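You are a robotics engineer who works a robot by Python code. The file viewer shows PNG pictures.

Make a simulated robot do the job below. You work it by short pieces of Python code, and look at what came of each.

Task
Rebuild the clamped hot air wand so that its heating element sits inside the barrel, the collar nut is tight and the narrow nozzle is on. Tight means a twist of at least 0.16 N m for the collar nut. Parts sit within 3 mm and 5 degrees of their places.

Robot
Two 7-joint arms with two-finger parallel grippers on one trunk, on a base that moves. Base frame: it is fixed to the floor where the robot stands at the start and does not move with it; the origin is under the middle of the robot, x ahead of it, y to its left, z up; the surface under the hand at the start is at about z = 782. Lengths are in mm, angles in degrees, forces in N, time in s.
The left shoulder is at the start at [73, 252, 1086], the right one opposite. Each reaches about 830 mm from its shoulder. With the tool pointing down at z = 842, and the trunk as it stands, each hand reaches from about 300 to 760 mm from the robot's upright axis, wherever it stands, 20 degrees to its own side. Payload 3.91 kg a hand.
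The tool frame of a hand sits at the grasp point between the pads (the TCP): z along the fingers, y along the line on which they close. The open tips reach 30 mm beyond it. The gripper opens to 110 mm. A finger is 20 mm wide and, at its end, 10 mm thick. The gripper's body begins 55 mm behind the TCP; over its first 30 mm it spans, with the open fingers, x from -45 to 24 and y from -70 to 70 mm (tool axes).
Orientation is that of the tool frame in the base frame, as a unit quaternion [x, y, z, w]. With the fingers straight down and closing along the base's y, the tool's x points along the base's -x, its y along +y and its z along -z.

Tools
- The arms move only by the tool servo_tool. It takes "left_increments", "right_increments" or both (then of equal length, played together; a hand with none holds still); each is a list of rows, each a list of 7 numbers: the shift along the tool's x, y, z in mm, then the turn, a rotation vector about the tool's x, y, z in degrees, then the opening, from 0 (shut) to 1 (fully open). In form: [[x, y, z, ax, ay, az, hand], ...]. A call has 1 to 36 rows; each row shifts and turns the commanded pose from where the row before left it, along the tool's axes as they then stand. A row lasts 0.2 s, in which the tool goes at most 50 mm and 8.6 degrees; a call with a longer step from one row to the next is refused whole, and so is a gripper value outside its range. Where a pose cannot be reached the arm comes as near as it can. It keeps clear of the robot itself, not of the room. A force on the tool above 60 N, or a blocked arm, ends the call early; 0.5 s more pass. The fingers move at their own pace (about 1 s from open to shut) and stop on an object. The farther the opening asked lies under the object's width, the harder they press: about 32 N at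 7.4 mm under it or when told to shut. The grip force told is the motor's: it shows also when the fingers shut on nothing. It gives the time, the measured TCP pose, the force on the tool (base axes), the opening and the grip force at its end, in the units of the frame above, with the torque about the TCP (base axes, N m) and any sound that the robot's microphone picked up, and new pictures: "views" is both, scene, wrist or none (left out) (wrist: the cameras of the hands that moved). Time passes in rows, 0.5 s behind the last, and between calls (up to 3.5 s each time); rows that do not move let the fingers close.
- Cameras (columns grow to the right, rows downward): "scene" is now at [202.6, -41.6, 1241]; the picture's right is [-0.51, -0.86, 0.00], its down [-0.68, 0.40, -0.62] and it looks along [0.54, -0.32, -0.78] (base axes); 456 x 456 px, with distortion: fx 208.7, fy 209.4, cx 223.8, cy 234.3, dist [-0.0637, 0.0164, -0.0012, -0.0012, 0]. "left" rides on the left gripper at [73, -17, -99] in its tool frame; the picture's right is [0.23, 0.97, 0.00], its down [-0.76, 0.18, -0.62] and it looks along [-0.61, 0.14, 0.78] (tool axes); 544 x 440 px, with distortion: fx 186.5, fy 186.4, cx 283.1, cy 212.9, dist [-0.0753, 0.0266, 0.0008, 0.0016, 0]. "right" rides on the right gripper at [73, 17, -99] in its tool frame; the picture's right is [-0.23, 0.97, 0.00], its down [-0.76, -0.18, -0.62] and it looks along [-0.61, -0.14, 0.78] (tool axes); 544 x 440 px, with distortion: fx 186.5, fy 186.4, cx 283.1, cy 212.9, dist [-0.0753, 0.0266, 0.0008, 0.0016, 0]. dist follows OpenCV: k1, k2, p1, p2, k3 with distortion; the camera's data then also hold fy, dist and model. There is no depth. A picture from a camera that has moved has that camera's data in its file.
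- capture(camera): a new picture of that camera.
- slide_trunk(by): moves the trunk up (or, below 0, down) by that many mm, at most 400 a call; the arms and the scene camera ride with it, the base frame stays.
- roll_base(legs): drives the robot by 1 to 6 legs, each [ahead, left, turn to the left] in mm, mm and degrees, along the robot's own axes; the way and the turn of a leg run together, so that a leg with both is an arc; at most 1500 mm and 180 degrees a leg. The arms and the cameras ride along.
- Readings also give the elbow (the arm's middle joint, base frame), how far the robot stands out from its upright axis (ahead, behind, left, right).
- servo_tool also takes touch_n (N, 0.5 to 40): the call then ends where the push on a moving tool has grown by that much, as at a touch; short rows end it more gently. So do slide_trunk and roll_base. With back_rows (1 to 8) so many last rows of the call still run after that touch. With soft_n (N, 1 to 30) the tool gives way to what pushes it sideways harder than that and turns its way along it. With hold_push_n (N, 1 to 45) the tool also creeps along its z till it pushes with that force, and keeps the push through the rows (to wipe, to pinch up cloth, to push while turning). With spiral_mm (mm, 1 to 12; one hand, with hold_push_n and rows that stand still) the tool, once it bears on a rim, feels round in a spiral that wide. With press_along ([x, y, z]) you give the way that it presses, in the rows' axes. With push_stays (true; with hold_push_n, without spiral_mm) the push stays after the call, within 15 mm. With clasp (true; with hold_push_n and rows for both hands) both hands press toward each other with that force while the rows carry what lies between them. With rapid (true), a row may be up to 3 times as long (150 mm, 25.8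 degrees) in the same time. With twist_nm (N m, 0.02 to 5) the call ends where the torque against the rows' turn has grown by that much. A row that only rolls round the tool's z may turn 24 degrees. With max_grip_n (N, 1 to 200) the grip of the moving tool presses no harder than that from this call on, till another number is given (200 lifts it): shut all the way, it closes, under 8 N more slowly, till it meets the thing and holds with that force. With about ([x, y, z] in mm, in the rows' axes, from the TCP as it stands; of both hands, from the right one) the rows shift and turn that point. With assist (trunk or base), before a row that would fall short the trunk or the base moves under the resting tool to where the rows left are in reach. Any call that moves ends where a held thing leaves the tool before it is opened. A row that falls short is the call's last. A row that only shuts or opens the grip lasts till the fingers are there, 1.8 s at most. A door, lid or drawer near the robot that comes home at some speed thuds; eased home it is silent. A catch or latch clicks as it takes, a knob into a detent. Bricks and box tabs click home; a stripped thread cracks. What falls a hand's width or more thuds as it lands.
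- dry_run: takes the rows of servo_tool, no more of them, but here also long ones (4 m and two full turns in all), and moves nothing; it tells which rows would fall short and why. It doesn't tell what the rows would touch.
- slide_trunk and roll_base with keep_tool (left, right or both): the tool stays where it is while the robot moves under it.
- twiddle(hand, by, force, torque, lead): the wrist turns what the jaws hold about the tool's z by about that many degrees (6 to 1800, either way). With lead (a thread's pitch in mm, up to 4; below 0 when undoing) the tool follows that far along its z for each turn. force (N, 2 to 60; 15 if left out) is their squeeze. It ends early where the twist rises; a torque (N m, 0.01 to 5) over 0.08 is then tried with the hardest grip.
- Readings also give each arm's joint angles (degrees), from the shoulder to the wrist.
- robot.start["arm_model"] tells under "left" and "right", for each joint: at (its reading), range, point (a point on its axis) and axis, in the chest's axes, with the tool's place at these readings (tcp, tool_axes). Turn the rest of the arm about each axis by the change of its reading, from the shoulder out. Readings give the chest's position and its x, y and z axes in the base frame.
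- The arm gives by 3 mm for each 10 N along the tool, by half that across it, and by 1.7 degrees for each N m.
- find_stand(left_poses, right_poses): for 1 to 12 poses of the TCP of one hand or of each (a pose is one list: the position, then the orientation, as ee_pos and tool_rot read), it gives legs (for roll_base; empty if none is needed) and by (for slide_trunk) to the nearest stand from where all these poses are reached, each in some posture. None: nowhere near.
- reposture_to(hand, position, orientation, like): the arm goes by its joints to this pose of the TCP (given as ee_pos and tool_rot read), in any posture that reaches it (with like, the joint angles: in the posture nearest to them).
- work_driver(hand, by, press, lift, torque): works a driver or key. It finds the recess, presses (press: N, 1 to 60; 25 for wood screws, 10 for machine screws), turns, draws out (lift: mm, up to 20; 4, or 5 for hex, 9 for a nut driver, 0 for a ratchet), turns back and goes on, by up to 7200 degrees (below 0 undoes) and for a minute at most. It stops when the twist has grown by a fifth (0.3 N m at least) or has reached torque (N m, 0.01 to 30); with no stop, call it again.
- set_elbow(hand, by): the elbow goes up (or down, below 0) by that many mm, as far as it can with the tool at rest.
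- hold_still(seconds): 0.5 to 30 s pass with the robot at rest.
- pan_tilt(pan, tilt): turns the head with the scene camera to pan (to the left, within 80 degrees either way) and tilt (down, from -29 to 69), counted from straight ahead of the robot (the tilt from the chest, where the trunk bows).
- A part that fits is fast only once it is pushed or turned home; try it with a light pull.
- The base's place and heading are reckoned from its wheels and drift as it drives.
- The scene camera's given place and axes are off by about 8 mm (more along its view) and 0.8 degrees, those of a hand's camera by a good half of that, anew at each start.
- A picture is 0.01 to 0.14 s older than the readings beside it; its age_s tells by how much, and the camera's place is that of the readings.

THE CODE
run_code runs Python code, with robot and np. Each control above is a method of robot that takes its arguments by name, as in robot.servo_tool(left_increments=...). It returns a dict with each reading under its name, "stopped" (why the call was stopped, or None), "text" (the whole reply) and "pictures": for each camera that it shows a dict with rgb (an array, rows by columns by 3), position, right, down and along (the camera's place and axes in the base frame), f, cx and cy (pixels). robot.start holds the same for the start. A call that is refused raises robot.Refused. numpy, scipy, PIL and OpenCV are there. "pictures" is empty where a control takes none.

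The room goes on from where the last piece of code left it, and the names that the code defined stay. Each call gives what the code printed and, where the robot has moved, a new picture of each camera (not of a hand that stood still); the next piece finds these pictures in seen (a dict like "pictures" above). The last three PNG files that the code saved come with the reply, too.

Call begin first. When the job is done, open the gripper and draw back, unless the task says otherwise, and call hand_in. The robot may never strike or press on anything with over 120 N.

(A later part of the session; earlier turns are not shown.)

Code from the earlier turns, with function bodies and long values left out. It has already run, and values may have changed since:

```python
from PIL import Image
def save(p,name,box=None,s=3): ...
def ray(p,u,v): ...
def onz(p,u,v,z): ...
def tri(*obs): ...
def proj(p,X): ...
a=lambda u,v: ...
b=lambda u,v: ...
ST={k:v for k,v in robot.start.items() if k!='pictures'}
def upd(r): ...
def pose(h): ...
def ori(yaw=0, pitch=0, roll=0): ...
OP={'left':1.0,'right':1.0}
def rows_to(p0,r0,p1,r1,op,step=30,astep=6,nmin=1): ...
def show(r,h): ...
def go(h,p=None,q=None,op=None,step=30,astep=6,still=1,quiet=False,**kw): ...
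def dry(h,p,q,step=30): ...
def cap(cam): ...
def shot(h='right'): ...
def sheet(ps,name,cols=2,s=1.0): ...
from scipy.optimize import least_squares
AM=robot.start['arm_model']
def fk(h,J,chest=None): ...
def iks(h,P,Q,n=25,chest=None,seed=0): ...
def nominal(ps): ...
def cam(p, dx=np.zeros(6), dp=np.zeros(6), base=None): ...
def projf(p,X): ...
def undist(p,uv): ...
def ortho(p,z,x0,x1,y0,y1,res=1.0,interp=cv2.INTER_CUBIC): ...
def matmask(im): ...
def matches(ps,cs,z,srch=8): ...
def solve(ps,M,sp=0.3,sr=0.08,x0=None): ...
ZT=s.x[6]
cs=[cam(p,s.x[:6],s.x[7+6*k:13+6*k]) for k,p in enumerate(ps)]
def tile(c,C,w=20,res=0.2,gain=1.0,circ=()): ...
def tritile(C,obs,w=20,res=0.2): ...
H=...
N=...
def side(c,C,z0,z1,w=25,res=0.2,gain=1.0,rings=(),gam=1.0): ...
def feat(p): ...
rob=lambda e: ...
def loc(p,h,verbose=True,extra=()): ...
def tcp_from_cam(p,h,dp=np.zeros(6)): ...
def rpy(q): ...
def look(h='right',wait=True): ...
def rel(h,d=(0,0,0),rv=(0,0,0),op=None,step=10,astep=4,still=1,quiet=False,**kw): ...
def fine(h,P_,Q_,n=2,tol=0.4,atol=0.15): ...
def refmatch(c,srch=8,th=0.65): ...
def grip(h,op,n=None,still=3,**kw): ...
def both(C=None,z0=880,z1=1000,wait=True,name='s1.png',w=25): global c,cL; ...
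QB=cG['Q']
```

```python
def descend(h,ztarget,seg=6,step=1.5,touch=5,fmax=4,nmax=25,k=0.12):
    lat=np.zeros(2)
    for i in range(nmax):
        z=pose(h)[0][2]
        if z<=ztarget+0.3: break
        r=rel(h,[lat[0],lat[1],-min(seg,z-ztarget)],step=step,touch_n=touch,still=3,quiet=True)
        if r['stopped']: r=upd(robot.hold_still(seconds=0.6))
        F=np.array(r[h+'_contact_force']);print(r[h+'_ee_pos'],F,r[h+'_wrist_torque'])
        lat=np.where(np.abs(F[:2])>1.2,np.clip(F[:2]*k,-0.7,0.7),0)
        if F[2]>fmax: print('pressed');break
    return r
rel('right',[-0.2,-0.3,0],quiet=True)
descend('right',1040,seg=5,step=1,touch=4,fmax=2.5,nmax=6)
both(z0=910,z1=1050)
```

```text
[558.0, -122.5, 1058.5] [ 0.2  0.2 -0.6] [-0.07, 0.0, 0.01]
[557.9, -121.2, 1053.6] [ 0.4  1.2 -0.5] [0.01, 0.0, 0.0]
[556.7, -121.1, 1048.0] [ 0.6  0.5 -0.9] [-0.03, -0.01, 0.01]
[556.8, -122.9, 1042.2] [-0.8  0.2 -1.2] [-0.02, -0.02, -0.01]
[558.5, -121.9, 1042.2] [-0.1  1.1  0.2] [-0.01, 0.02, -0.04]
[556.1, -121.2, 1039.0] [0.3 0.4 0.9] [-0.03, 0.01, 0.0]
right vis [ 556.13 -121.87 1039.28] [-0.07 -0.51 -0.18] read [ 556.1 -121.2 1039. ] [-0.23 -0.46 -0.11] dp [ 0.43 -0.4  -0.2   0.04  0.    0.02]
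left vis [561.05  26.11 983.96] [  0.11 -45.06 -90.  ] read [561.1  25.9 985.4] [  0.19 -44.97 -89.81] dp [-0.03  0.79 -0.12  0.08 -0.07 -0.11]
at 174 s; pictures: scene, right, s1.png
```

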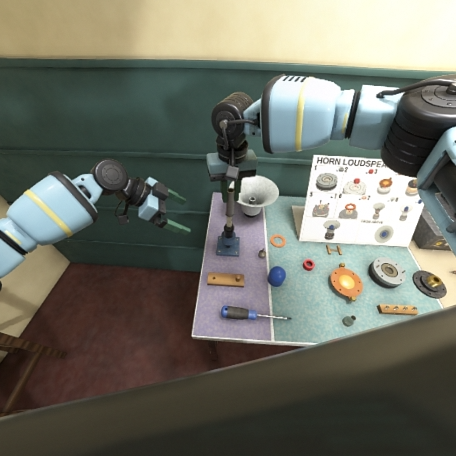

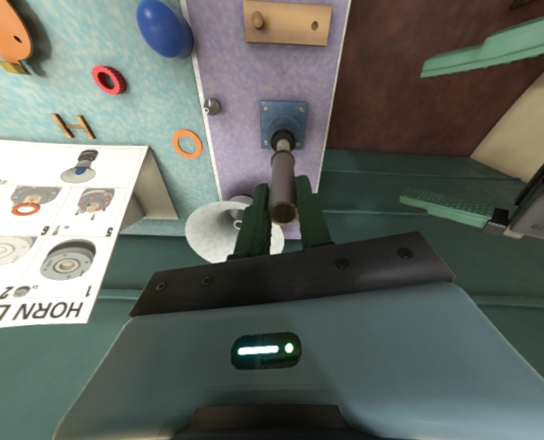

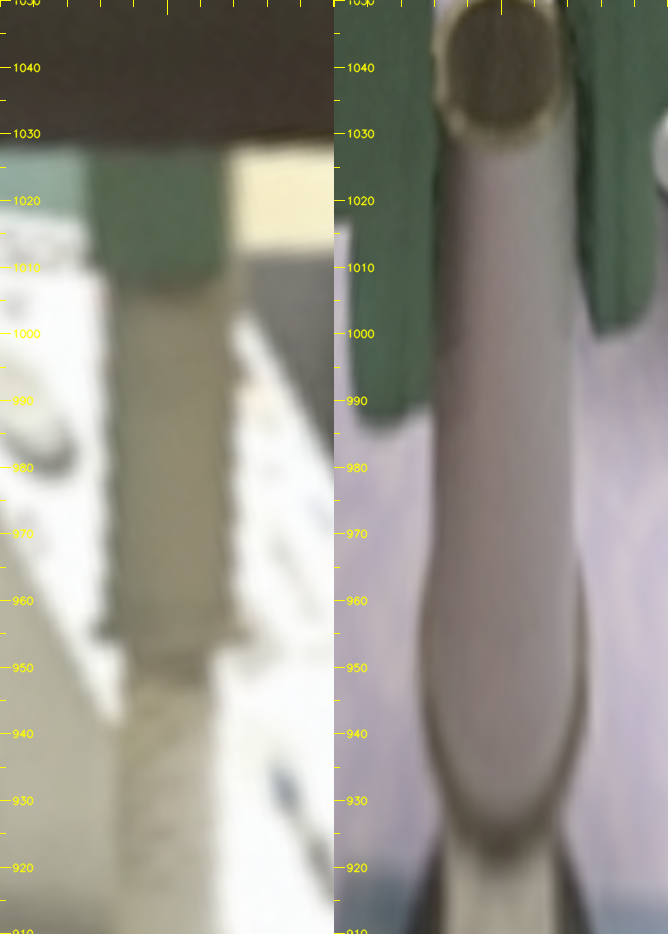

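```python
go('left',[560,25,945],ori(-90,-45),step=20)
rel('right',[0.3,0,0],quiet=True)
descend('right',993,seg=10,step=2,touch=4,fmax=3,nmax=8)
descend('right',982,seg=3,step=0.75,touch=4,fmax=4,nmax=6)
both(z0=870,z1=1010)
```

```text
left t 175.3 pos [558.3  23.  943.7] rpy [ -0.14 -45.   -90.29] F [0.4, 0.7, 0.3] T [-0.02, 0.04, -0.03] op 110.2 gf 0.0 J [78.5, 21.4, -75.0, 66.5, 104.9, -58.3, -59.9] STOP: None
[555.8, -121.7, 1029.0] [-0.3  0.  -0.4] [-0.02, 0.01, 0.01]
[557.7, -121.7, 1020.0] [0.2 0.  0. ] [-0.03, 0.0, 0.02]
[558.4, -121.6, 1010.3] [ 0.1  0.1 -0.8] [-0.02, 0.0, 0.0]
[557.7, -123.4, 1000.0] [-0.7  0.2 -0.2] [-0.01, -0.03, 0.03]
[557.3, -122.3, 993.1] [ 0.1  0.8 -0.7] [-0.06, -0.01, -0.02]
[558.8, -122.5, 989.6] [-0.7 -0.1 -0.8] [-0.02, 0.01, -0.02]
[557.8, -121.7, 987.7] [-0.4 -0.8  3.1] [0.03, 0.0, -0.01]
right t 189.1 pos [ 557.7 -121.5  987.7] rpy [-0.23 -0.46 -0.11] F [-0.7, 0.0, 0.1] T [0.01, 0.0, -0.01] op 21.1 gf 18.5 J [108.0, 19.2, -109.6, 72.6, -80.2, 74.1, -128.6] STOP: stopped in row 4 (right hand): the force on the tool changed by as much as was asked; the commanded pose now lies on the row's line, as far along as the tool got
[556.5, -120.8, 987.8] [ 0.4  0.7 -0.2] [0.01, 0.01, 0.05]
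right t 191.0 pos [ 556.8 -121.   987.8] rpy [-0.23 -0.46 -0.11] F [-0.8, 0.0, 0.0] T [0.0, 0.05, -0.02] op 21.1 gf 19.0 J [108.0, 19.3, -109.6, 72.8, -80.3, 74.1, -128.4] STOP: stopped in row 4 (right hand): the force on the tool changed by as much as was asked; the commanded pose now lies on the row's line, as far along as the tool got
[556.9, -121.1, 987.8] [-0.6  0.2 -0.3] [0.02, 0.01, -0.02]
right t 193.0 pos [ 556.8 -121.   987.8] rpy [-0.23 -0.46 -0.11] F [0.0, -0.3, -0.1] T [-0.03, 0.0, 0.02] op 21.1 gf 18.4 J [107.9, 19.3, -109.6, 72.8, -80.3, 74.1, -128.4] STOP: stopped in row 5 (right hand): the force on the tool changed by as much as was asked; the commanded pose now lies on the row's line, as far along as the tool got
[556.9, -121.1, 987.8] [-0.5  0.2 -0.7] [0.02, 0.01, 0.01]
right t 195.0 pos [ 556.8 -121.   987.8] rpy [-0.23 -0.46 -0.11] F [0.3, -0.4, -0.1] T [0.02, 0.03, -0.04] op 21.1 gf 19.1 J [107.9, 19.3, -109.5, 72.8, -80.4, 74.2, -128.4] STOP: stopped in row 4 (right hand): the force on the tool changed by as much as was asked; the commanded pose now lies on the row's line, as far along as the tool got
[556.8, -121.1, 987.8] [-0.1 -0.5  0.6] [-0.01, 0.03, 0.0]
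right vis [ 556.86 -122.08  988.19] [-0.04 -0.46 -0.2 ] read [ 556.9 -121.1  987.8] [-0.11 -0.46 -0.11] dp [ 0.16 -0.24  0.08 -0.01  0.07 -0.01]
left vis [559.43  24.23 943.78] [ -0.17 -44.97 -90.38] read [558.5  23.2 944. ] [ -0.14 -45.   -90.29] dp [-0.08  0.54 -0.46  0.07 -0.01 -0.05]
at 196 s; pictures: scene, right, left, s1.png
```

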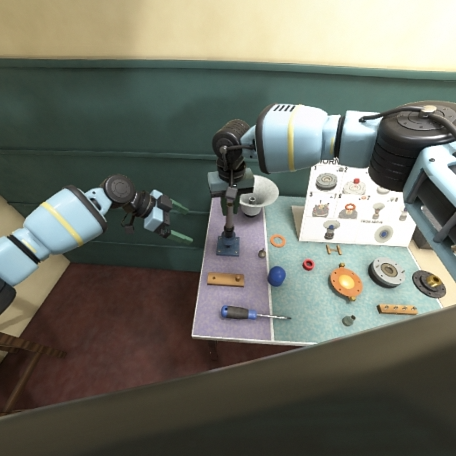

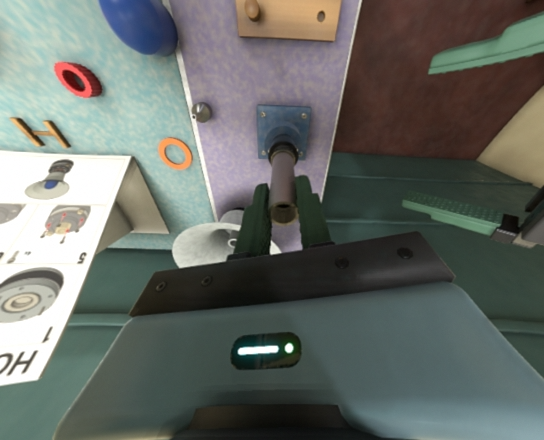

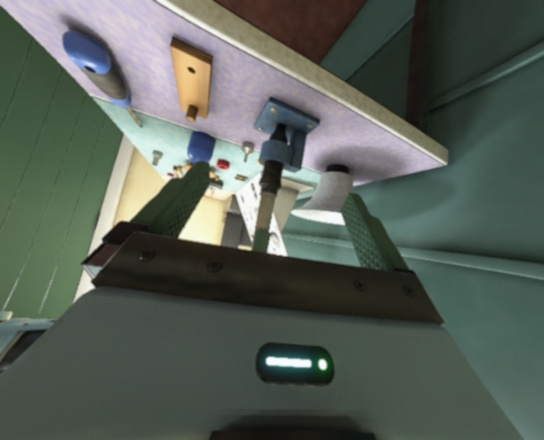

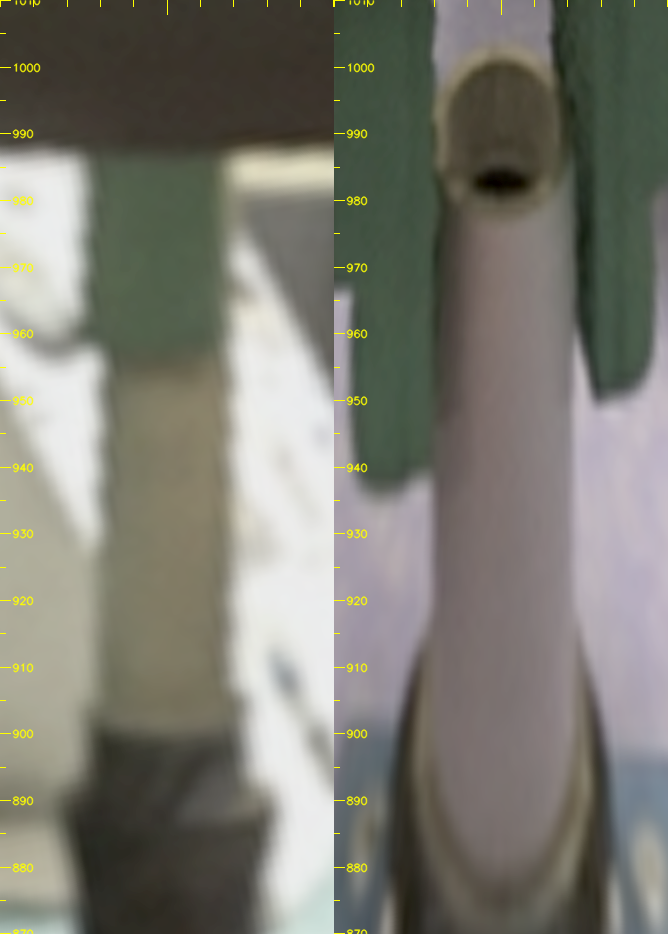

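```python
rel('right',[0,0,-4],step=1,still=3)
rel('right',[0,0,3.5],step=1,still=3)
grip('right',0.45)
rel('right',[0,0,50],step=8)
c=look('right');cL=look('left')
Bt=np.array([H[0],H[1],991.])
sheet([side(cL,H,880,1010,25,.15,gam=.7),side(c,H,880,1010,25,.15,gam=.7),tile(c,Bt,25,.15,circ=(8.5,10.5))],'s1.png',3,1.0)
```

```text
right t 197.5 pos [ 556.9 -121.1  987.8] rpy [-0.11 -0.46 -0.11] F [0.1, -1.9, 9.0] T [0.0, 0.1, 0.02] op 21.1 gf 18.7 J [107.8, 19.2, -109.5, 72.5, -80.3, 74.2, -128.6] STOP: None
right t 199.0 pos [ 556.8 -121.   987.8] rpy [-0.23 -0.46 -0.11] F [-0.5, 0.0, 1.8] T [-0.02, -0.01, -0.01] op 21.1 gf 19.2 J [107.9, 19.3, -109.5, 72.8, -80.4, 74.2, -128.4] STOP: None
right t 200.4 pos [ 556.3 -122.   988.6] rpy [-0.23 -0.46 -0.11] F [-0.3, 0.2, -0.3] T [0.03, 0.02, -0.01] op 49.3 gf 0.0 J [107.8, 19.3, -109.5, 72.8, -80.5, 74.1, -128.4] STOP: None
right t 202.3 pos [ 558.8 -121.9 1037. ] rpy [-0.11 -0.46 -0.11] F [-0.8, 0.0, 0.7] T [-0.02, 0.0, 0.0] op 49.3 gf 0.0 J [111.9, 20.0, -107.1, 73.4, -78.2, 78.8, -128.8] STOP: None
right vis [ 558.55 -122.54 1037.3 ] [-0.02 -0.48 -0.19] read [ 558.8 -122.1 1037.1] [-0.23 -0.46 -0.11] dp [-0.49  0.06 -0.13  0.06  0.12 -0.01]
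left vis [559.39  24.05 943.75] [ -0.15 -44.97 -90.41] read [559.3  24.1 944.8] [ -0.14 -45.   -90.29] dp [-0.09  0.47 -0.5   0.07 -0.03 -0.07]
at 203 s; pictures: scene, right, s1.png
```

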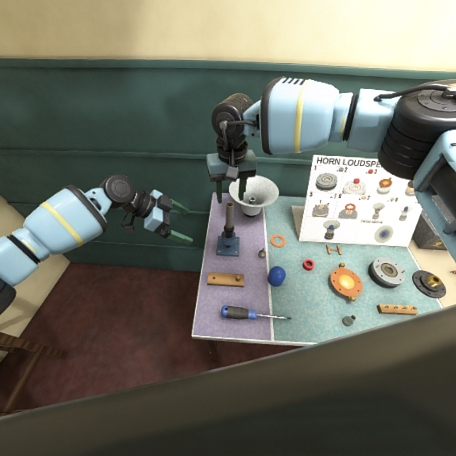

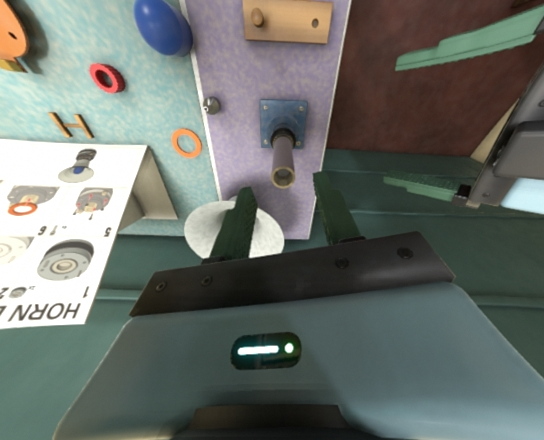

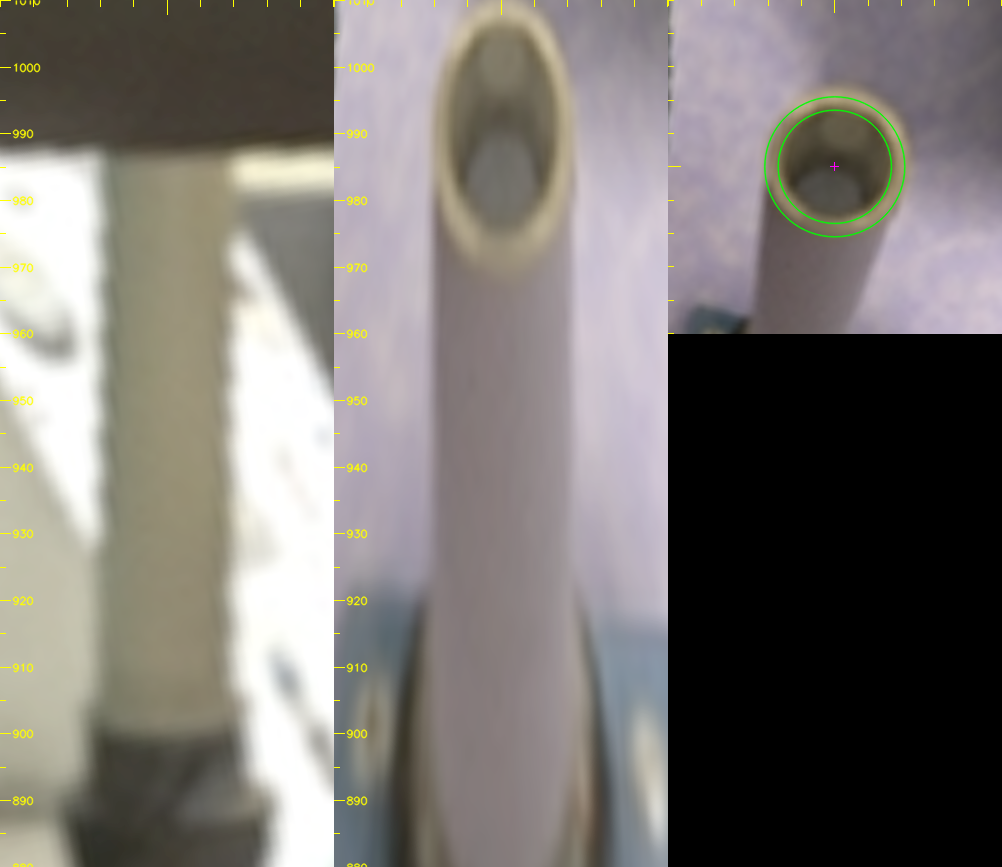

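```python
go('right',[530,-125,1060],ori(),op=0.35)
go('left',[520,30,1150],ori(-90,-45))
cL=look('left');c=look('right')
Pr=c['P']
s1=side(cL,Pr,1020,1240,120,.35,gam=.7)
Image.fromarray(s1).save('s1.png');print(Pr)
```

```text
right t 204.1 pos [ 528.8 -125.7 1061.1] rpy [0. 0. 0.] F [0.1, -0.2, 0.2] T [0.03, -0.01, 0.03] op 38.3 gf 0.2 J [114.9, 23.8, -106.3, 82.3, -77.5, 80.4, -124.0] STOP: None
left t 206.0 pos [ 518.8   29.5 1149.7] rpy [  0.36 -44.97 -90.24] F [-0.1, 0.4, -0.4] T [0.01, 0.01, -0.02] op 110.2 gf 0.1 J [95.5, 29.5, -70.6, 87.1, 107.9, -67.9, -36.3] STOP: None
left vis [ 519.34   28.77 1147.87] [  0.28 -44.92 -90.36] read [ 518.8   29.5 1149.5] [  0.3  -45.08 -90.3 ] dp [-0.17  0.18 -0.16 -0.05 -0.1  -0.08]
right vis [ 528.61 -124.7  1059.99] [-0.01  0.03 -0.17] read [ 528.1 -124.8 1060.6] [0. 0. 0.] dp [ 0.12 -0.75  0.31 -0.01  0.04  0.05]
[ 528.45398284 -124.7265101  1060.17087654]
at 207 s; pictures: scene, right, left, s1.png
```

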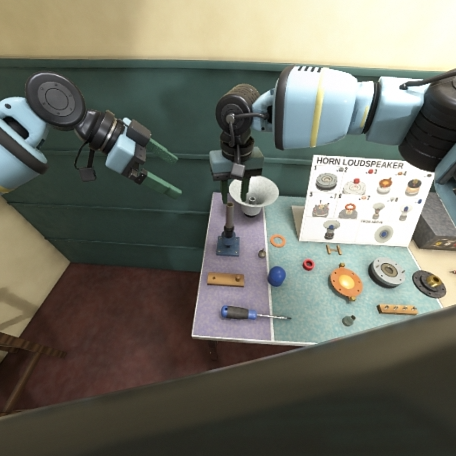

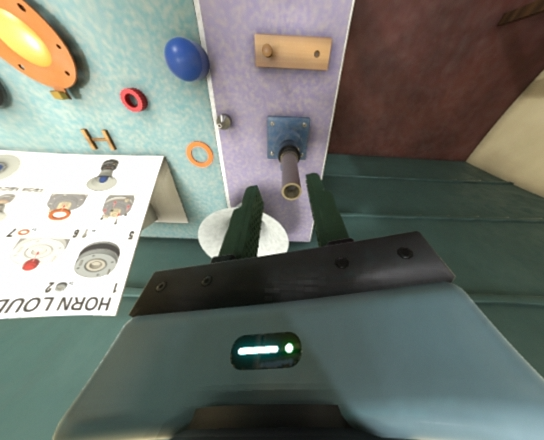

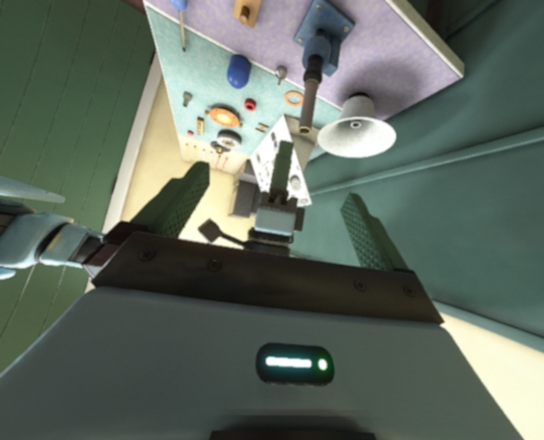

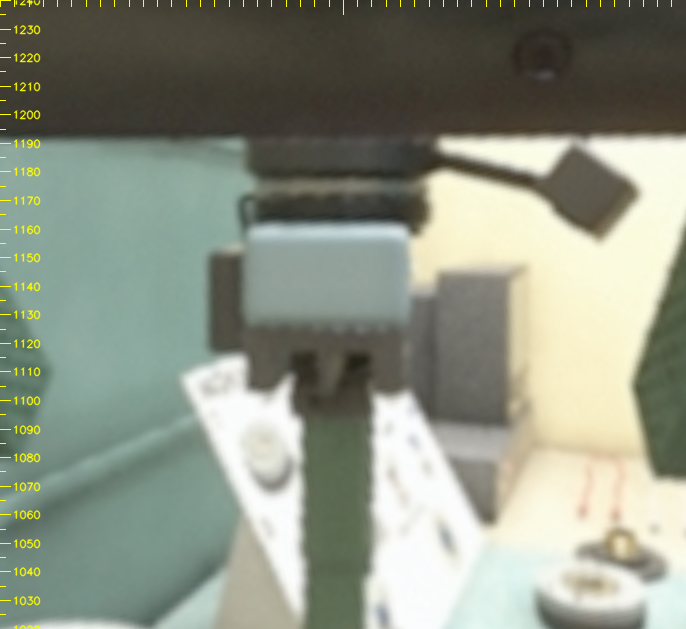

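```python
go('left',[570,60,1000],ori(-90,-45))
TH=35;G=np.array([-2.5,0,27.])
def Qt(psi): return ori(psi,TH)
def Pt(C,psi): return np.array(C,float)-Qt(psi).apply(G)
def ik_near(h,P_,Q_,J0):
    rg=np.array(AM[h]['range']);J0=np.clip(J0,rg[:,0]+.1,rg[:,1]-.1)
    mid=rg.mean(1);half=(rg[:,1]-rg[:,0])/2
    def f(J):
        p,q,_=fk(h,J);return np.r_[p-P_,200*(q*Q_.inv()).as_rotvec(),0.005*(J-J0),((J-mid)/half)**3]
    s=least_squares(f,J0,bounds=(rg[:,0],rg[:,1]));return s.x,np.linalg.norm(s.fun[:6])
for nm,C in (('wand',[H[0],H[1],900]),('wand top',[H[0],H[1],1010]),('nut',[N[0],N[1],791])):
    J=np.array(ST['right_joint angles'])+[0,0,0,0,0,0,50]
    for psi in range(-60,-241,-20):
        J,e=ik_near('right',Pt(C,psi),Qt(psi),J);pts=fk('right',J)[2];print(nm,psi,J.round(),round(e,1),'elbow',pts[3].round(),'wrist',pts[5].round())
```

```text
left t 208.8 pos [570.1  62.4 999.9] rpy [-3.000e-02 -4.497e+01 -8.973e+01] F [-0.5, -1.4, 0.0] T [0.02, 0.02, 0.01] op 110.2 gf 0.0 J [82.1, 26.2, -71.6, 70.0, 106.2, -63.8, -57.7] STOP: None
wand -60 [  88.   19.  -89.   45.  -62.   81. -101.] 0.0 elbow [ 336. -333. 1152.] wrist [ 617. -228. 1079.]
wand -80 [ 84.  29. -84.  64. -69.  68. -76.] 0.0 elbow [ 312. -389. 1141.] wrist [ 577. -243. 1079.]
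wand -100 [ 80.  36. -80.  78. -82.  56. -48.] 0.0 elbow [ 289. -423. 1130.] wrist [ 535. -243. 1079.]
wand -120 [  78.   39.  -80.   89. -101.   49.  -14.] 0.0 elbow [ 275. -440. 1124.] wrist [ 495. -228. 1079.]
wand -140 [  76.   40.  -81.   97. -123.   52.   22.] 0.0 elbow [ 272. -441. 1118.] wrist [ 462. -201. 1079.]
wand -160 [  80.   37.  -87.  101. -138.   60.   54.] 0.0 elbow [ 286. -427. 1128.] wrist [ 441. -164. 1079.]
wand -180 [  88.   31.  -98.  100. -141.   69.   83.] 0.0 elbow [ 314. -396. 1157.] wrist [ 434. -122. 1079.]
wand -200 [  95.   23. -106.   95. -136.   78.  105.] 0.0 elbow [ 337. -352. 1182.] wrist [ 441.  -80. 1079.]
wand -220 [  97.   14. -110.   86. -126.   85.  121.] 0.0 elbow [ 350. -307. 1194.] wrist [ 462.  -43. 1079.]
wand -240 [  98.    7. -111.   73. -116.   90.  132.] 0.0 elbow [ 355. -266. 1195.] wrist [ 495.  -16. 1079.]
wand top -60 [ 99.  24. -92.  55. -56.  86. -92.] 0.0 elbow [ 339. -359. 1215.] wrist [ 617. -228. 1189.]
wand top -80 [ 96.  33. -87.  71. -63.  73. -68.] 0.0 elbow [ 317. -408. 1204.] wrist [ 577. -243. 1189.]
wand top -100 [ 93.  39. -82.  85. -76.  62. -40.] 0.0 elbow [ 296. -439. 1192.] wrist [ 535. -243. 1189.]
wand top -120 [ 91.  42. -81.  96. -94.  57.  -9.] 0.0 elbow [ 284. -454. 1185.] wrist [ 495. -228. 1189.]
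wand top -140 [  91.   42.  -83.  103. -112.   59.   24.] 0.0 elbow [ 285. -453. 1186.] wrist [ 462. -201. 1189.]
wand top -160 [  95.   39.  -89.  107. -125.   66.   54.] 0.0 elbow [ 299. -438. 1201.] wrist [ 441. -164. 1189.]
wand top -180 [ 102.   33.  -98.  106. -127.   75.   81.] 0.0 elbow [ 320. -406. 1231.] wrist [ 434. -122. 1189.]
wand top -200 [ 109.   24. -105.  101. -123.   82.  102.] 0.0 elbow [ 338. -362. 1260.] wrist [ 441.  -80. 1189.]
wand top -220 [ 112.   16. -110.   92. -113.   88.  119.] 0.0 elbow [ 349. -316. 1279.] wrist [ 462.  -43. 1189.]
wand top -240 [ 113.    9. -113.   80. -103.   93.  131.] 0.0 elbow [ 354. -274. 1284.] wrist [ 495.  -16. 1189.]
nut -60 [  71.   52.  -86.   62.  -64.   77. -122.] 0.0 elbow [ 217. -496. 1119.] wrist [ 487. -477.  970.]
nut -80 [  62.   59.  -76.   71.  -64.   67. -104.] 0.0 elbow [ 176. -522. 1115.] wrist [ 447. -492.  970.]
nut -100 [ 53.  65. -69.  82. -67.  53. -85.] 0.0 elbow [ 139. -542. 1119.] wrist [ 405. -492.  970.]
nut -120 [ 47.  70. -66.  92. -75.  37. -61.] 0.0 elbow [ 111. -555. 1128.] wrist [ 365. -477.  970.]
nut -140 [  39.   72.  -62.  101. -103.   27.  -19.] 0.0 elbow [  92. -560. 1130.] wrist [ 332. -450.  970.]
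nut -160 [  12.   63.  -29.  108. -136.   40.   16.] 0.0 elbow [  48. -540. 1071.] wrist [ 311. -413.  970.]
nut -180 [   7.   51.  -19.  113. -156.   55.   37.] 0.0 elbow [  28. -503. 1018.] wrist [ 304. -371.  970.]
nut -200 [  73.   64. -106.  114. -164.   60.  103.] 0.8 elbow [ 167. -539. 1146.] wrist [ 312. -330.  971.]
nut -220 [  67.   58.  -96.  112. -159.   76.  114.] 0.0 elbow [ 183. -519. 1118.] wrist [ 332. -293.  970.]
nut -240 [  72.   52.  -99.  106. -149.   86.  130.] 0.0 elbow [ 218. -495. 1116.] wrist [ 365. -265.  970.]
at 209 s; pictures: scene, left
```

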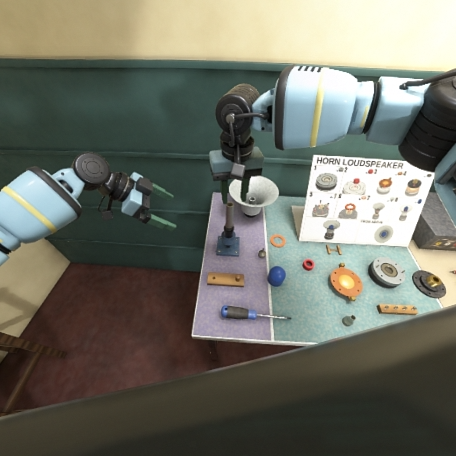

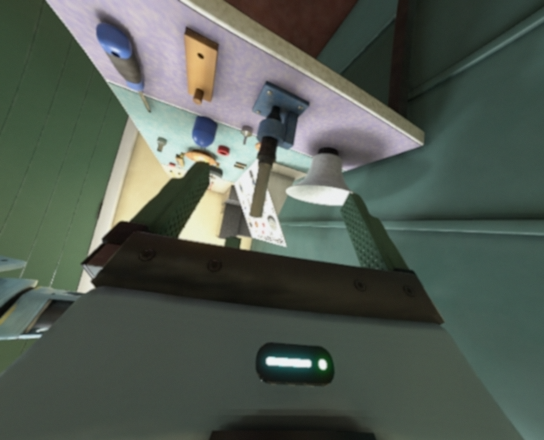

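```python
im=tile(cs[9],[430,-400,ZT],160,.5)
OP['right']=0.52
for P_,Q_ in [([470,-200,1080],ori(-30,10)),([430,-320,1050],ori(-80,25)),(Pt([N[0],N[1],950],-120),Qt(-120))]:
    dry('right',P_,Q_); go('right',P_,Q_)
go('right',Pt([N[0],N[1],850],-120),Qt(-120),step=20)
c=fine('right',Pt([N[0],N[1],840],-120),Qt(-120),n=1)
sheet([im,tile(c,N,25,.1,circ=(10.5,11,17.5))],'s1.png',2)
```

```text
every row is in reach
right t 210.6 pos [ 471.  -198.9 1079.9] rpy [  0.15  10.02 -30.24] F [0.0, 0.5, -1.1] T [0.01, 0.02, -0.01] op 57.0 gf 0.1 J [119.2, 39.3, -107.8, 94.9, -68.1, 83.0, -98.4] STOP: None
every row is in reach
right t 213.0 pos [ 431.4 -321.8 1047.2] rpy [ 4.000e-02  2.535e+01 -7.984e+01] F [0.6, 0.0, 0.3] T [0.01, 0.03, -0.01] op 57.0 gf 0.1 J [116.6, 67.2, -110.0, 102.7, -62.4, 72.2, -71.5] STOP: None
every row is in reach
right t 214.8 pos [ 418.4 -382.7  975.3] rpy [ 3.0000e-02  3.4680e+01 -1.1987e+02] F [0.3, -0.1, 0.1] T [0.03, 0.01, 0.0] op 57.0 gf 0.1 J [108.8, 83.2, -115.1, 108.8, -69.1, 44.9, -48.3] STOP: None
right t 216.4 pos [ 418.6 -382.6  872.8] rpy [-4.0000e-02  3.4710e+01 -1.1979e+02] F [0.3, 0.5, -1.0] T [-0.01, -0.03, 0.01] op 57.0 gf 0.1 J [97.8, 75.2, -121.0, 100.1, -61.3, 29.8, -61.1] STOP: None
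right vis [ 419.79 -382.97  874.32] [  -0.18   35.12 -120.23] read [ 418.7 -382.6  873. ] [  -0.14   35.01 -120.14] dp [ 1.1   0.37 -0.17  0.15  0.06  0.02]
right vis [ 419.6  -382.8   863.94] [  -0.24   35.09 -120.2 ] read [ 417.4 -383.9  863.7] [  -0.14   35.01 -120.14] dp [ 0.54  0.26 -0.36  0.11 -0.02 -0.02]
at 218 s; pictures: scene, right, s1.png
```

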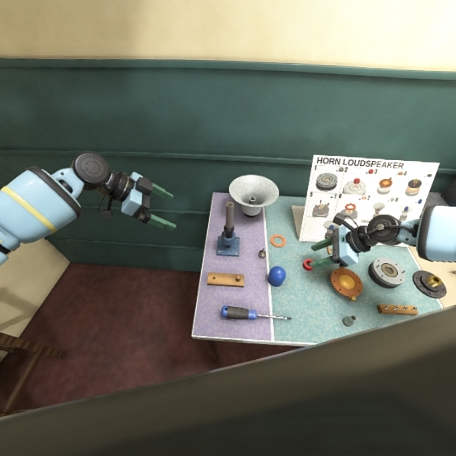

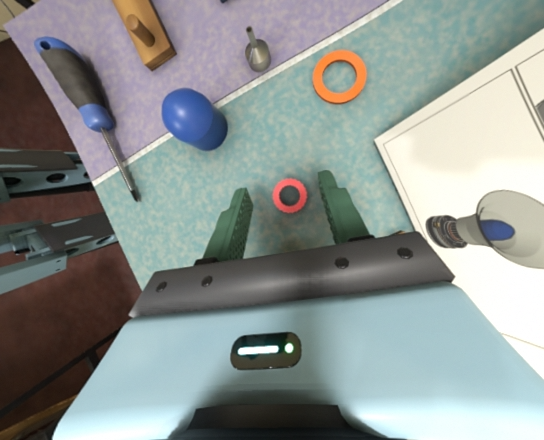

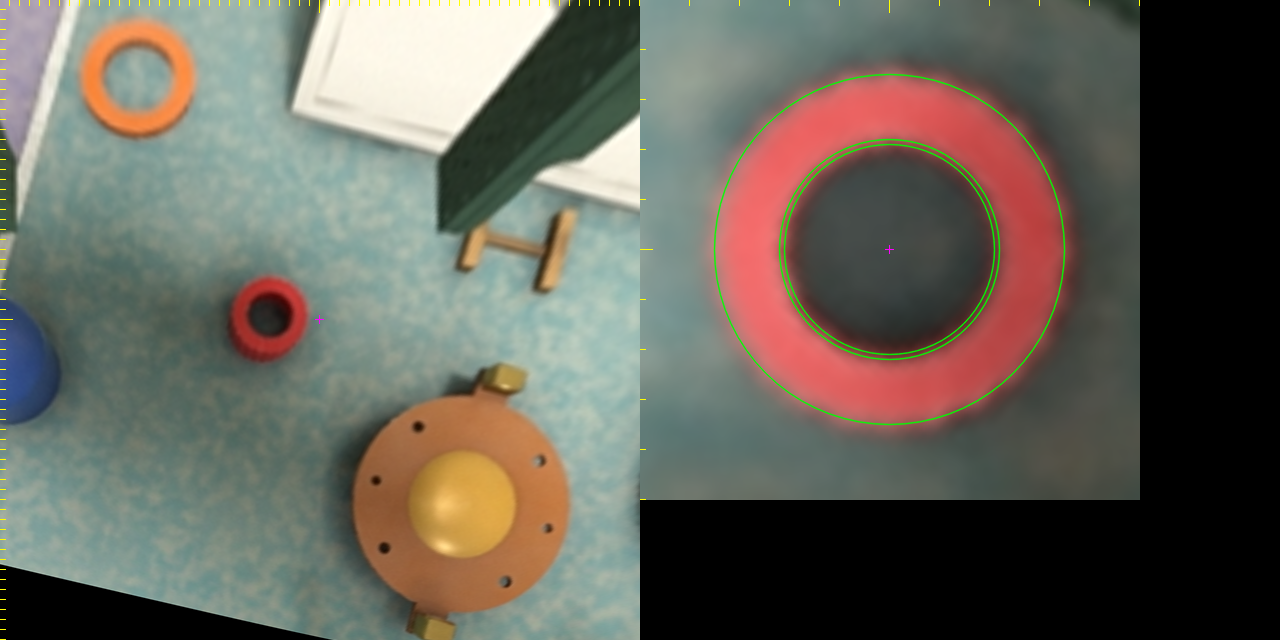

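```python
Pn=Pt([N[0],N[1],790.7],-120);print(Pn)
rel('right',[0,0,-38],step=6,touch_n=5)
c=fine('right',Pn+[0,0,10],Qt(-120),n=1,atol=0.35)
r=rel('right',[0,0,Pn[2]-c['P'][2]],step=1.5,touch_n=3)
c=look('right')
sheet([tile(c,N,40,.15,circ=(10.5,11,17.5))],'s1.png',1)
```

```text
[ 419.27065816 -383.01824145  814.25104629]
right t 220.1 pos [ 418.3 -383.1  824.9] rpy [  -0.14   35.01 -120.14] F [-0.4, -0.6, -1.1] T [0.01, 0.01, -0.03] op 57.0 gf 0.0 J [87.7, 70.8, -117.6, 93.4, -53.3, 25.2, -71.0] STOP: None
right vis [ 420.39 -383.91  825.51] [  -0.24   35.13 -120.21] read [ 418.3 -383.1  825. ] [  -0.14   35.01 -120.14] dp [ 1.28  1.48  0.21  0.16 -0.   -0.03]
right vis [ 420.28 -382.95  824.32] [   0.53   34.74 -119.78] read [ 418.5 -383.6  823.3] [   0.7    34.74 -119.67] dp [ 0.42  1.42 -0.32  0.14  0.07  0.08]
right t 223.6 pos [ 418.8 -381.6  815. ] rpy [   0.7    34.74 -119.67] F [-0.2, -0.5, 0.2] T [0.01, -0.01, 0.03] op 57.0 gf 0.1 J [86.5, 69.9, -117.6, 92.9, -53.7, 23.6, -71.1] STOP: None
right vis [ 420.05 -382.18  816.25] [   0.52   34.85 -119.77] read [ 418.6 -381.7  815. ] [   0.7    34.74 -119.67] dp [ 0.39  2.28 -0.29  0.14  0.02  0.08]
at 224 s; pictures: scene, right, s1.png
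```

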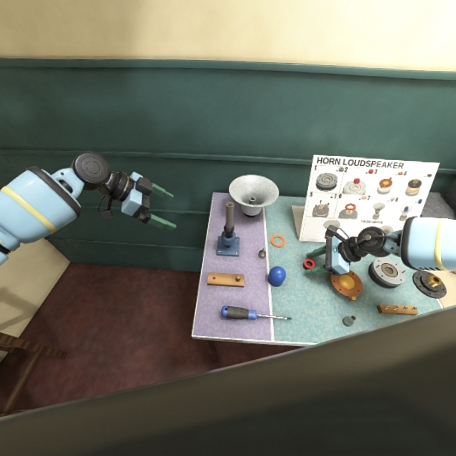

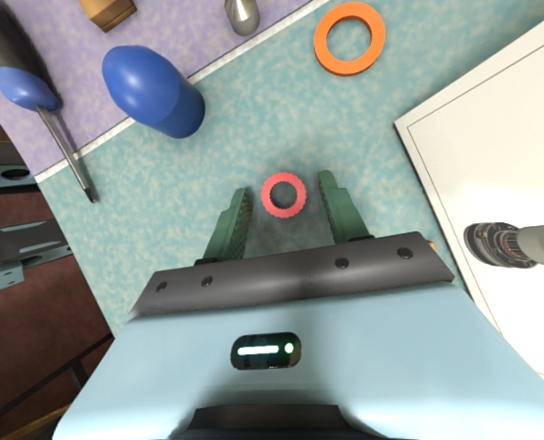

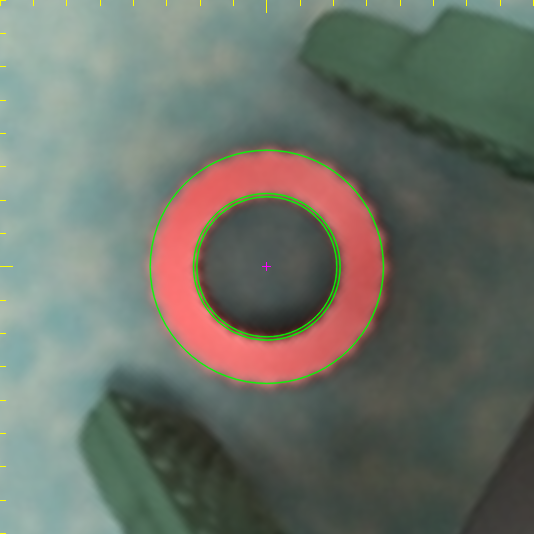

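```python
r=rel('right',[-0.5,-0.4,-1.3],step=0.7,touch_n=3)
grip('right',0.38,20,still=1)
grip('right',0.0,20)
cG=look('right')
gN=cG['Q'].inv().apply(np.array([N[0],N[1],790.7])-cG['P']);upN=cG['Q'].inv().apply([0,0,1]);print(gN,upN)
rel('right',[0,0,30],step=5,touch_n=8)
c=look('right')
Nc=c['P']+c['Q'].apply(gN+9*upN);print(Nc)
sheet([tile(cG,N,30,.12,circ=(10.75,17.7)),tile(c,Nc,30,.12,circ=(10.75,17.7))],'s1.png',2)
```

```text
right t 225.1 pos [ 417.7 -383.1  814.6] rpy [   0.63   34.64 -119.69] F [0.2, -0.3, -1.3] T [-0.01, 0.0, 0.02] op 57.0 gf 0.0 J [86.0, 69.9, -117.4, 92.7, -53.4, 23.4, -71.6] STOP: None
right t 226.1 pos [ 418.9 -383.3  814.2] rpy [   0.57   34.63 -119.87] F [0.5, 0.1, 0.6] T [-0.01, -0.03, 0.01] op 42.3 gf 0.1 J [85.9, 69.8, -117.2, 92.5, -53.2, 23.6, -71.8] STOP: None
right t 227.3 pos [ 418.9 -383.3  814.2] rpy [   0.57   34.63 -119.87] F [0.4, -0.4, 0.1] T [0.0, 0.01, 0.0] op 35.4 gf 18.0 J [85.9, 69.8, -117.2, 92.5, -53.2, 23.6, -71.8] STOP: None
right vis [ 419.66 -383.2   814.27] [   0.5    34.81 -119.86] read [ 418.9 -383.3  814.2] [   0.57   34.63 -119.87] dp [ 1.78  1.12  0.12  0.14 -0.02  0.04]
[-2.29699576 -0.4633186  27.06213046] [ 0.57004816  0.00750283 -0.82157702]
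right t 229.4 pos [ 416.9 -382.1  844. ] rpy [   0.63   34.64 -119.69] F [-0.2, -0.2, 0.9] T [0.0, 0.05, 0.0] op 35.4 gf 18.1 J [91.4, 73.0, -118.9, 97.0, -58.8, 26.0, -65.3] STOP: None
right vis [ 418.27 -383.18  843.74] [   0.49   34.77 -119.85] read [ 417.  -382.2  843.8] [   0.57   34.63 -119.87] dp [ 1.34  1.29 -0.61  0.17  0.   -0.01]
[ 424.43445845 -371.03564008  829.20467918]
at 230 s; pictures: scene, right, s1.png
```

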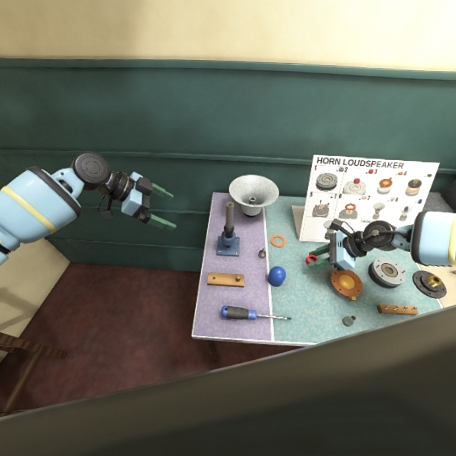

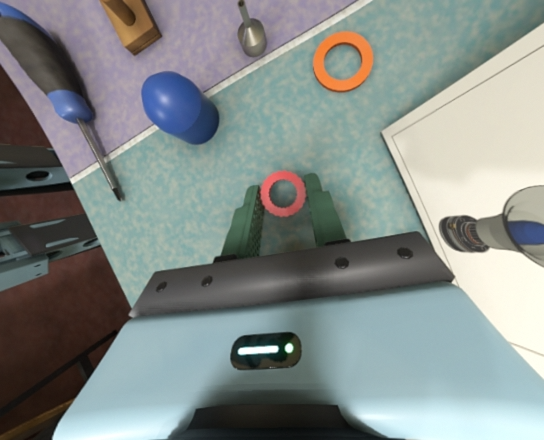

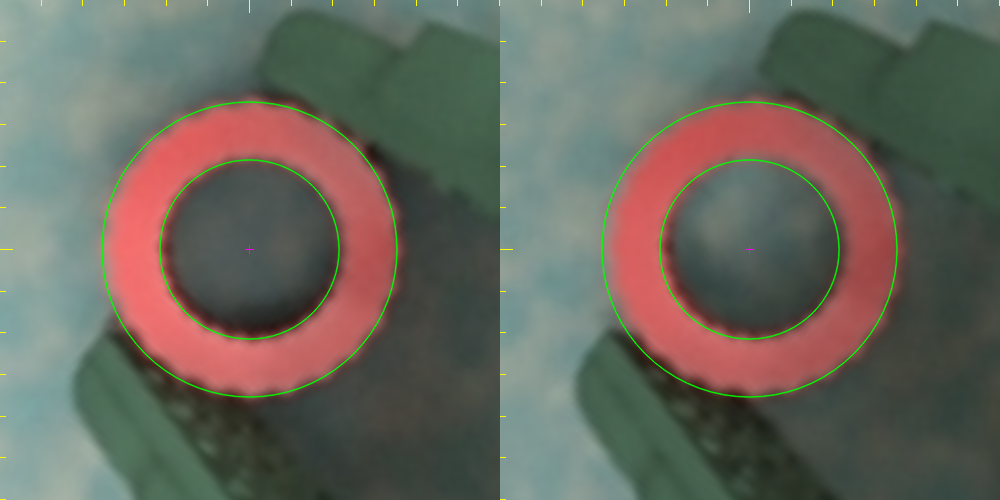

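```python
G=np.array([-2.3,-0.1,27.06]);TH=34.8
go('right',Pt([N[0],N[1],1030],-120),Qt(-120),step=25)
dry('right',Pt([H[0],H[1],1035],-120),Qt(-120))
go('right',Pt([470,-200,1035],-120),Qt(-120),step=25)
go('right',Pt([H[0],H[1],1035],-120),Qt(-120),step=20)
go('left',[560,30,1000],ori(-90,-45),step=20)
go('right',Pt([H[0],H[1],1012],-120),Qt(-120),step=8)
c=fine('right',Pt([H[0],H[1],1008],-120),Qt(-120),n=1,atol=0.3)
cL=look('left')
def nutview(z0=950,z1=1050):
    Nc=c['P']+c['Q'].apply(G);print('nut centre',Nc.round(2),'tilt',np.degrees(c['Q'].apply([np.sin(np.radians(TH)),0,-np.cos(np.radians(TH))])[:2]).round(2))
    sheet([side(cL,H,z0,z1,30,.15,gam=.7),tile(c,Nc+[0,0,9],30,.1,circ=(10.75,17.7),gain=1.2),tile(c,Bt,30,.1,circ=(8.5,10.5),gain=1.2)],'s1.png',3)
nutview()
```

```text
right t 232.3 pos [ 419.9 -384.7 1053.2] rpy [  -0.     34.99 -119.72] F [-0.3, 0.5, -0.1] T [0.01, -0.02, -0.02] op 35.4 gf 18.1 J [114.2, 85.8, -106.9, 111.1, -68.1, 56.9, -43.1] STOP: None
every row is in reach
right t 234.5 pos [ 463.6 -212.2 1058.5] rpy [ 1.1000e-01  3.4930e+01 -1.1969e+02] F [-0.2, -0.6, -0.5] T [0.0, -0.02, 0.02] op 35.4 gf 18.7 J [119.2, 61.0, -113.6, 116.2, -81.3, 43.5, -10.0] STOP: None
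right t 236.4 pos [ 548.5 -134.9 1059.1] rpy [  -0.14   35.01 -120.14] F [1.0, 1.1, 0.6] T [0.02, 0.02, -0.01] op 35.4 gf 18.2 J [114.5, 41.2, -110.0, 96.4, -76.5, 42.3, -10.2] STOP: None
left t 237.2 pos [560.   29.7 999.4] rpy [ 2.000e-02 -4.500e+01 -8.983e+01] F [0.1, -0.4, -0.1] T [0.02, 0.01, -0.01] op 110.2 gf 0.1 J [82.7, 24.1, -74.1, 72.1, 104.9, -60.7, -53.5] STOP: None
right t 238.2 pos [ 549.8 -134.1 1035.8] rpy [ 4.0000e-02  3.4890e+01 -1.2024e+02] F [-0.7, -0.6, -0.2] T [-0.01, -0.02, 0.0] op 35.4 gf 18.3 J [111.8, 40.5, -110.8, 95.4, -78.1, 40.0, -10.5] STOP: None
right vis [ 550.54 -134.87 1034.66] [  -0.14   34.92 -120.3 ] read [ 549.7 -134.2 1035.9] [ 4.0000e-02  3.4890e+01 -1.2024e+02] dp [-0.1  -0.36  0.27 -0.07  0.01 -0.  ]
right vis [ 549.73 -134.66 1031.94] [ 6.0000e-02  3.4460e+01 -1.1955e+02] read [ 548.4 -133.5 1031.9] [ 3.000e-02  3.446e+01 -1.195e+02] dp [ 0.32 -0.13 -0.03 -0.02 -0.06 -0.03]
left vis [559.23  29.84 998.74] [  0.15 -45.02 -89.9 ] read [560.   29.8 999.5] [  0.19 -44.97 -89.81] dp [-0.25 -0.24 -0.17 -0.04  0.02 -0.07]
nut centre [ 555.88 -122.6  1008.32] tilt [0.13 0.32]
at 240 s; pictures: scene, right, left, s1.png
```

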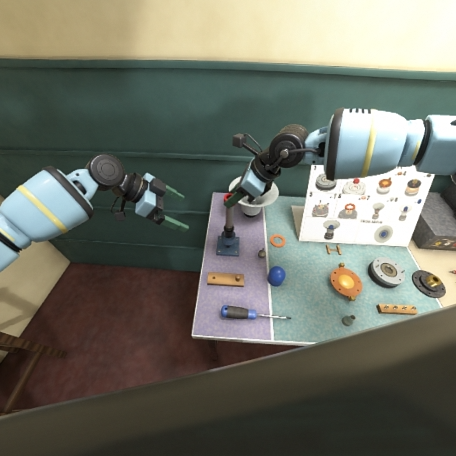

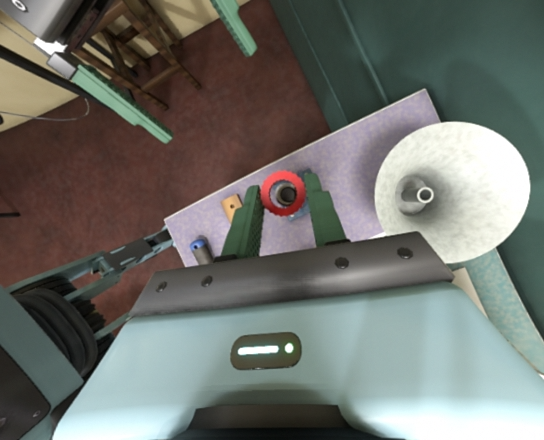

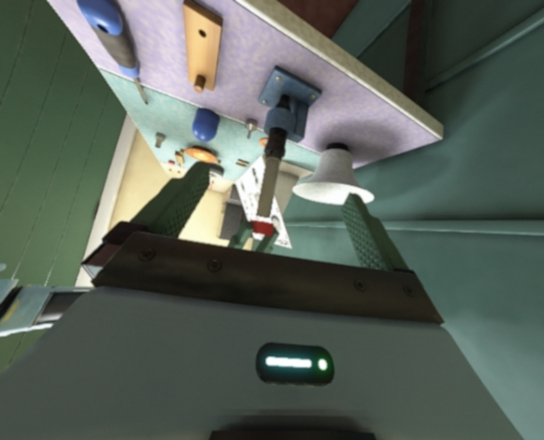

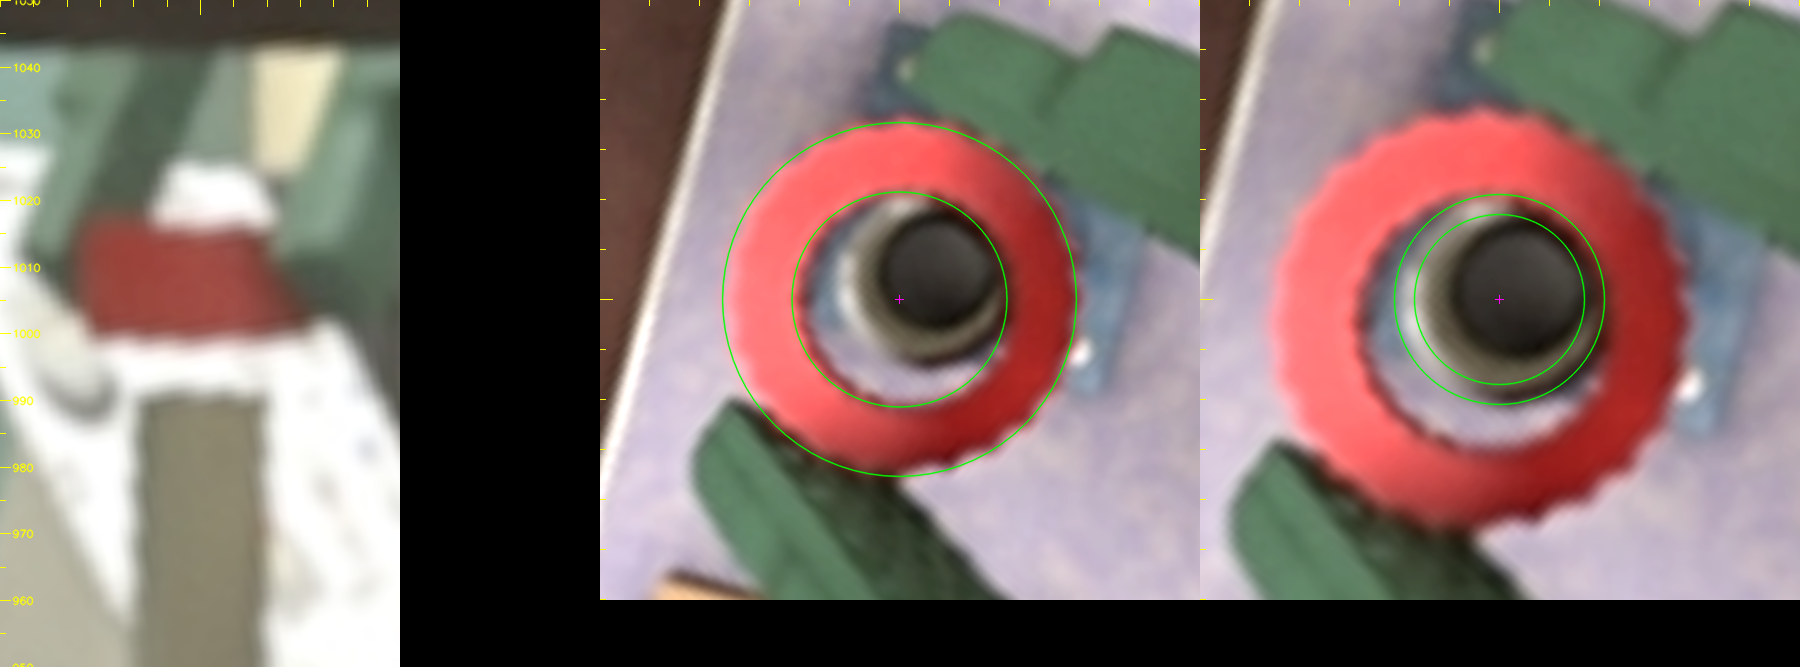

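```python
rel('right',[0,0,-20],step=2,touch_n=3)
c=look('right');cL=look('left',False);nutview()
```

```text
right t 243.0 pos [ 549.5 -132.9 1011.7] rpy [ 3.000e-02  3.446e+01 -1.195e+02] F [-0.5, 0.4, -0.5] T [0.02, -0.03, 0.02] op 35.4 gf 17.9 J [109.6, 39.8, -111.5, 94.8, -79.8, 38.5, -10.6] STOP: None
right vis [ 549.   -133.17 1013.38] [ 3.0000e-02  3.4420e+01 -1.1961e+02] read [ 549.5 -132.9 1011.9] [ 3.000e-02  3.446e+01 -1.195e+02] dp [-0.22 -0.31 -0.1  -0.04  0.03 -0.06]
left vis [559.24  29.79 998.77] [  0.15 -44.99 -89.88] read [560.   29.8 999.4] [  0.19 -44.97 -89.81] dp [-0.28 -0.29 -0.08 -0.01  0.02 -0.06]
nut centre [ 555.69 -121.39  989.32] tilt [0.16 0.33]
at 244 s; pictures: scene, right, s1.png
```

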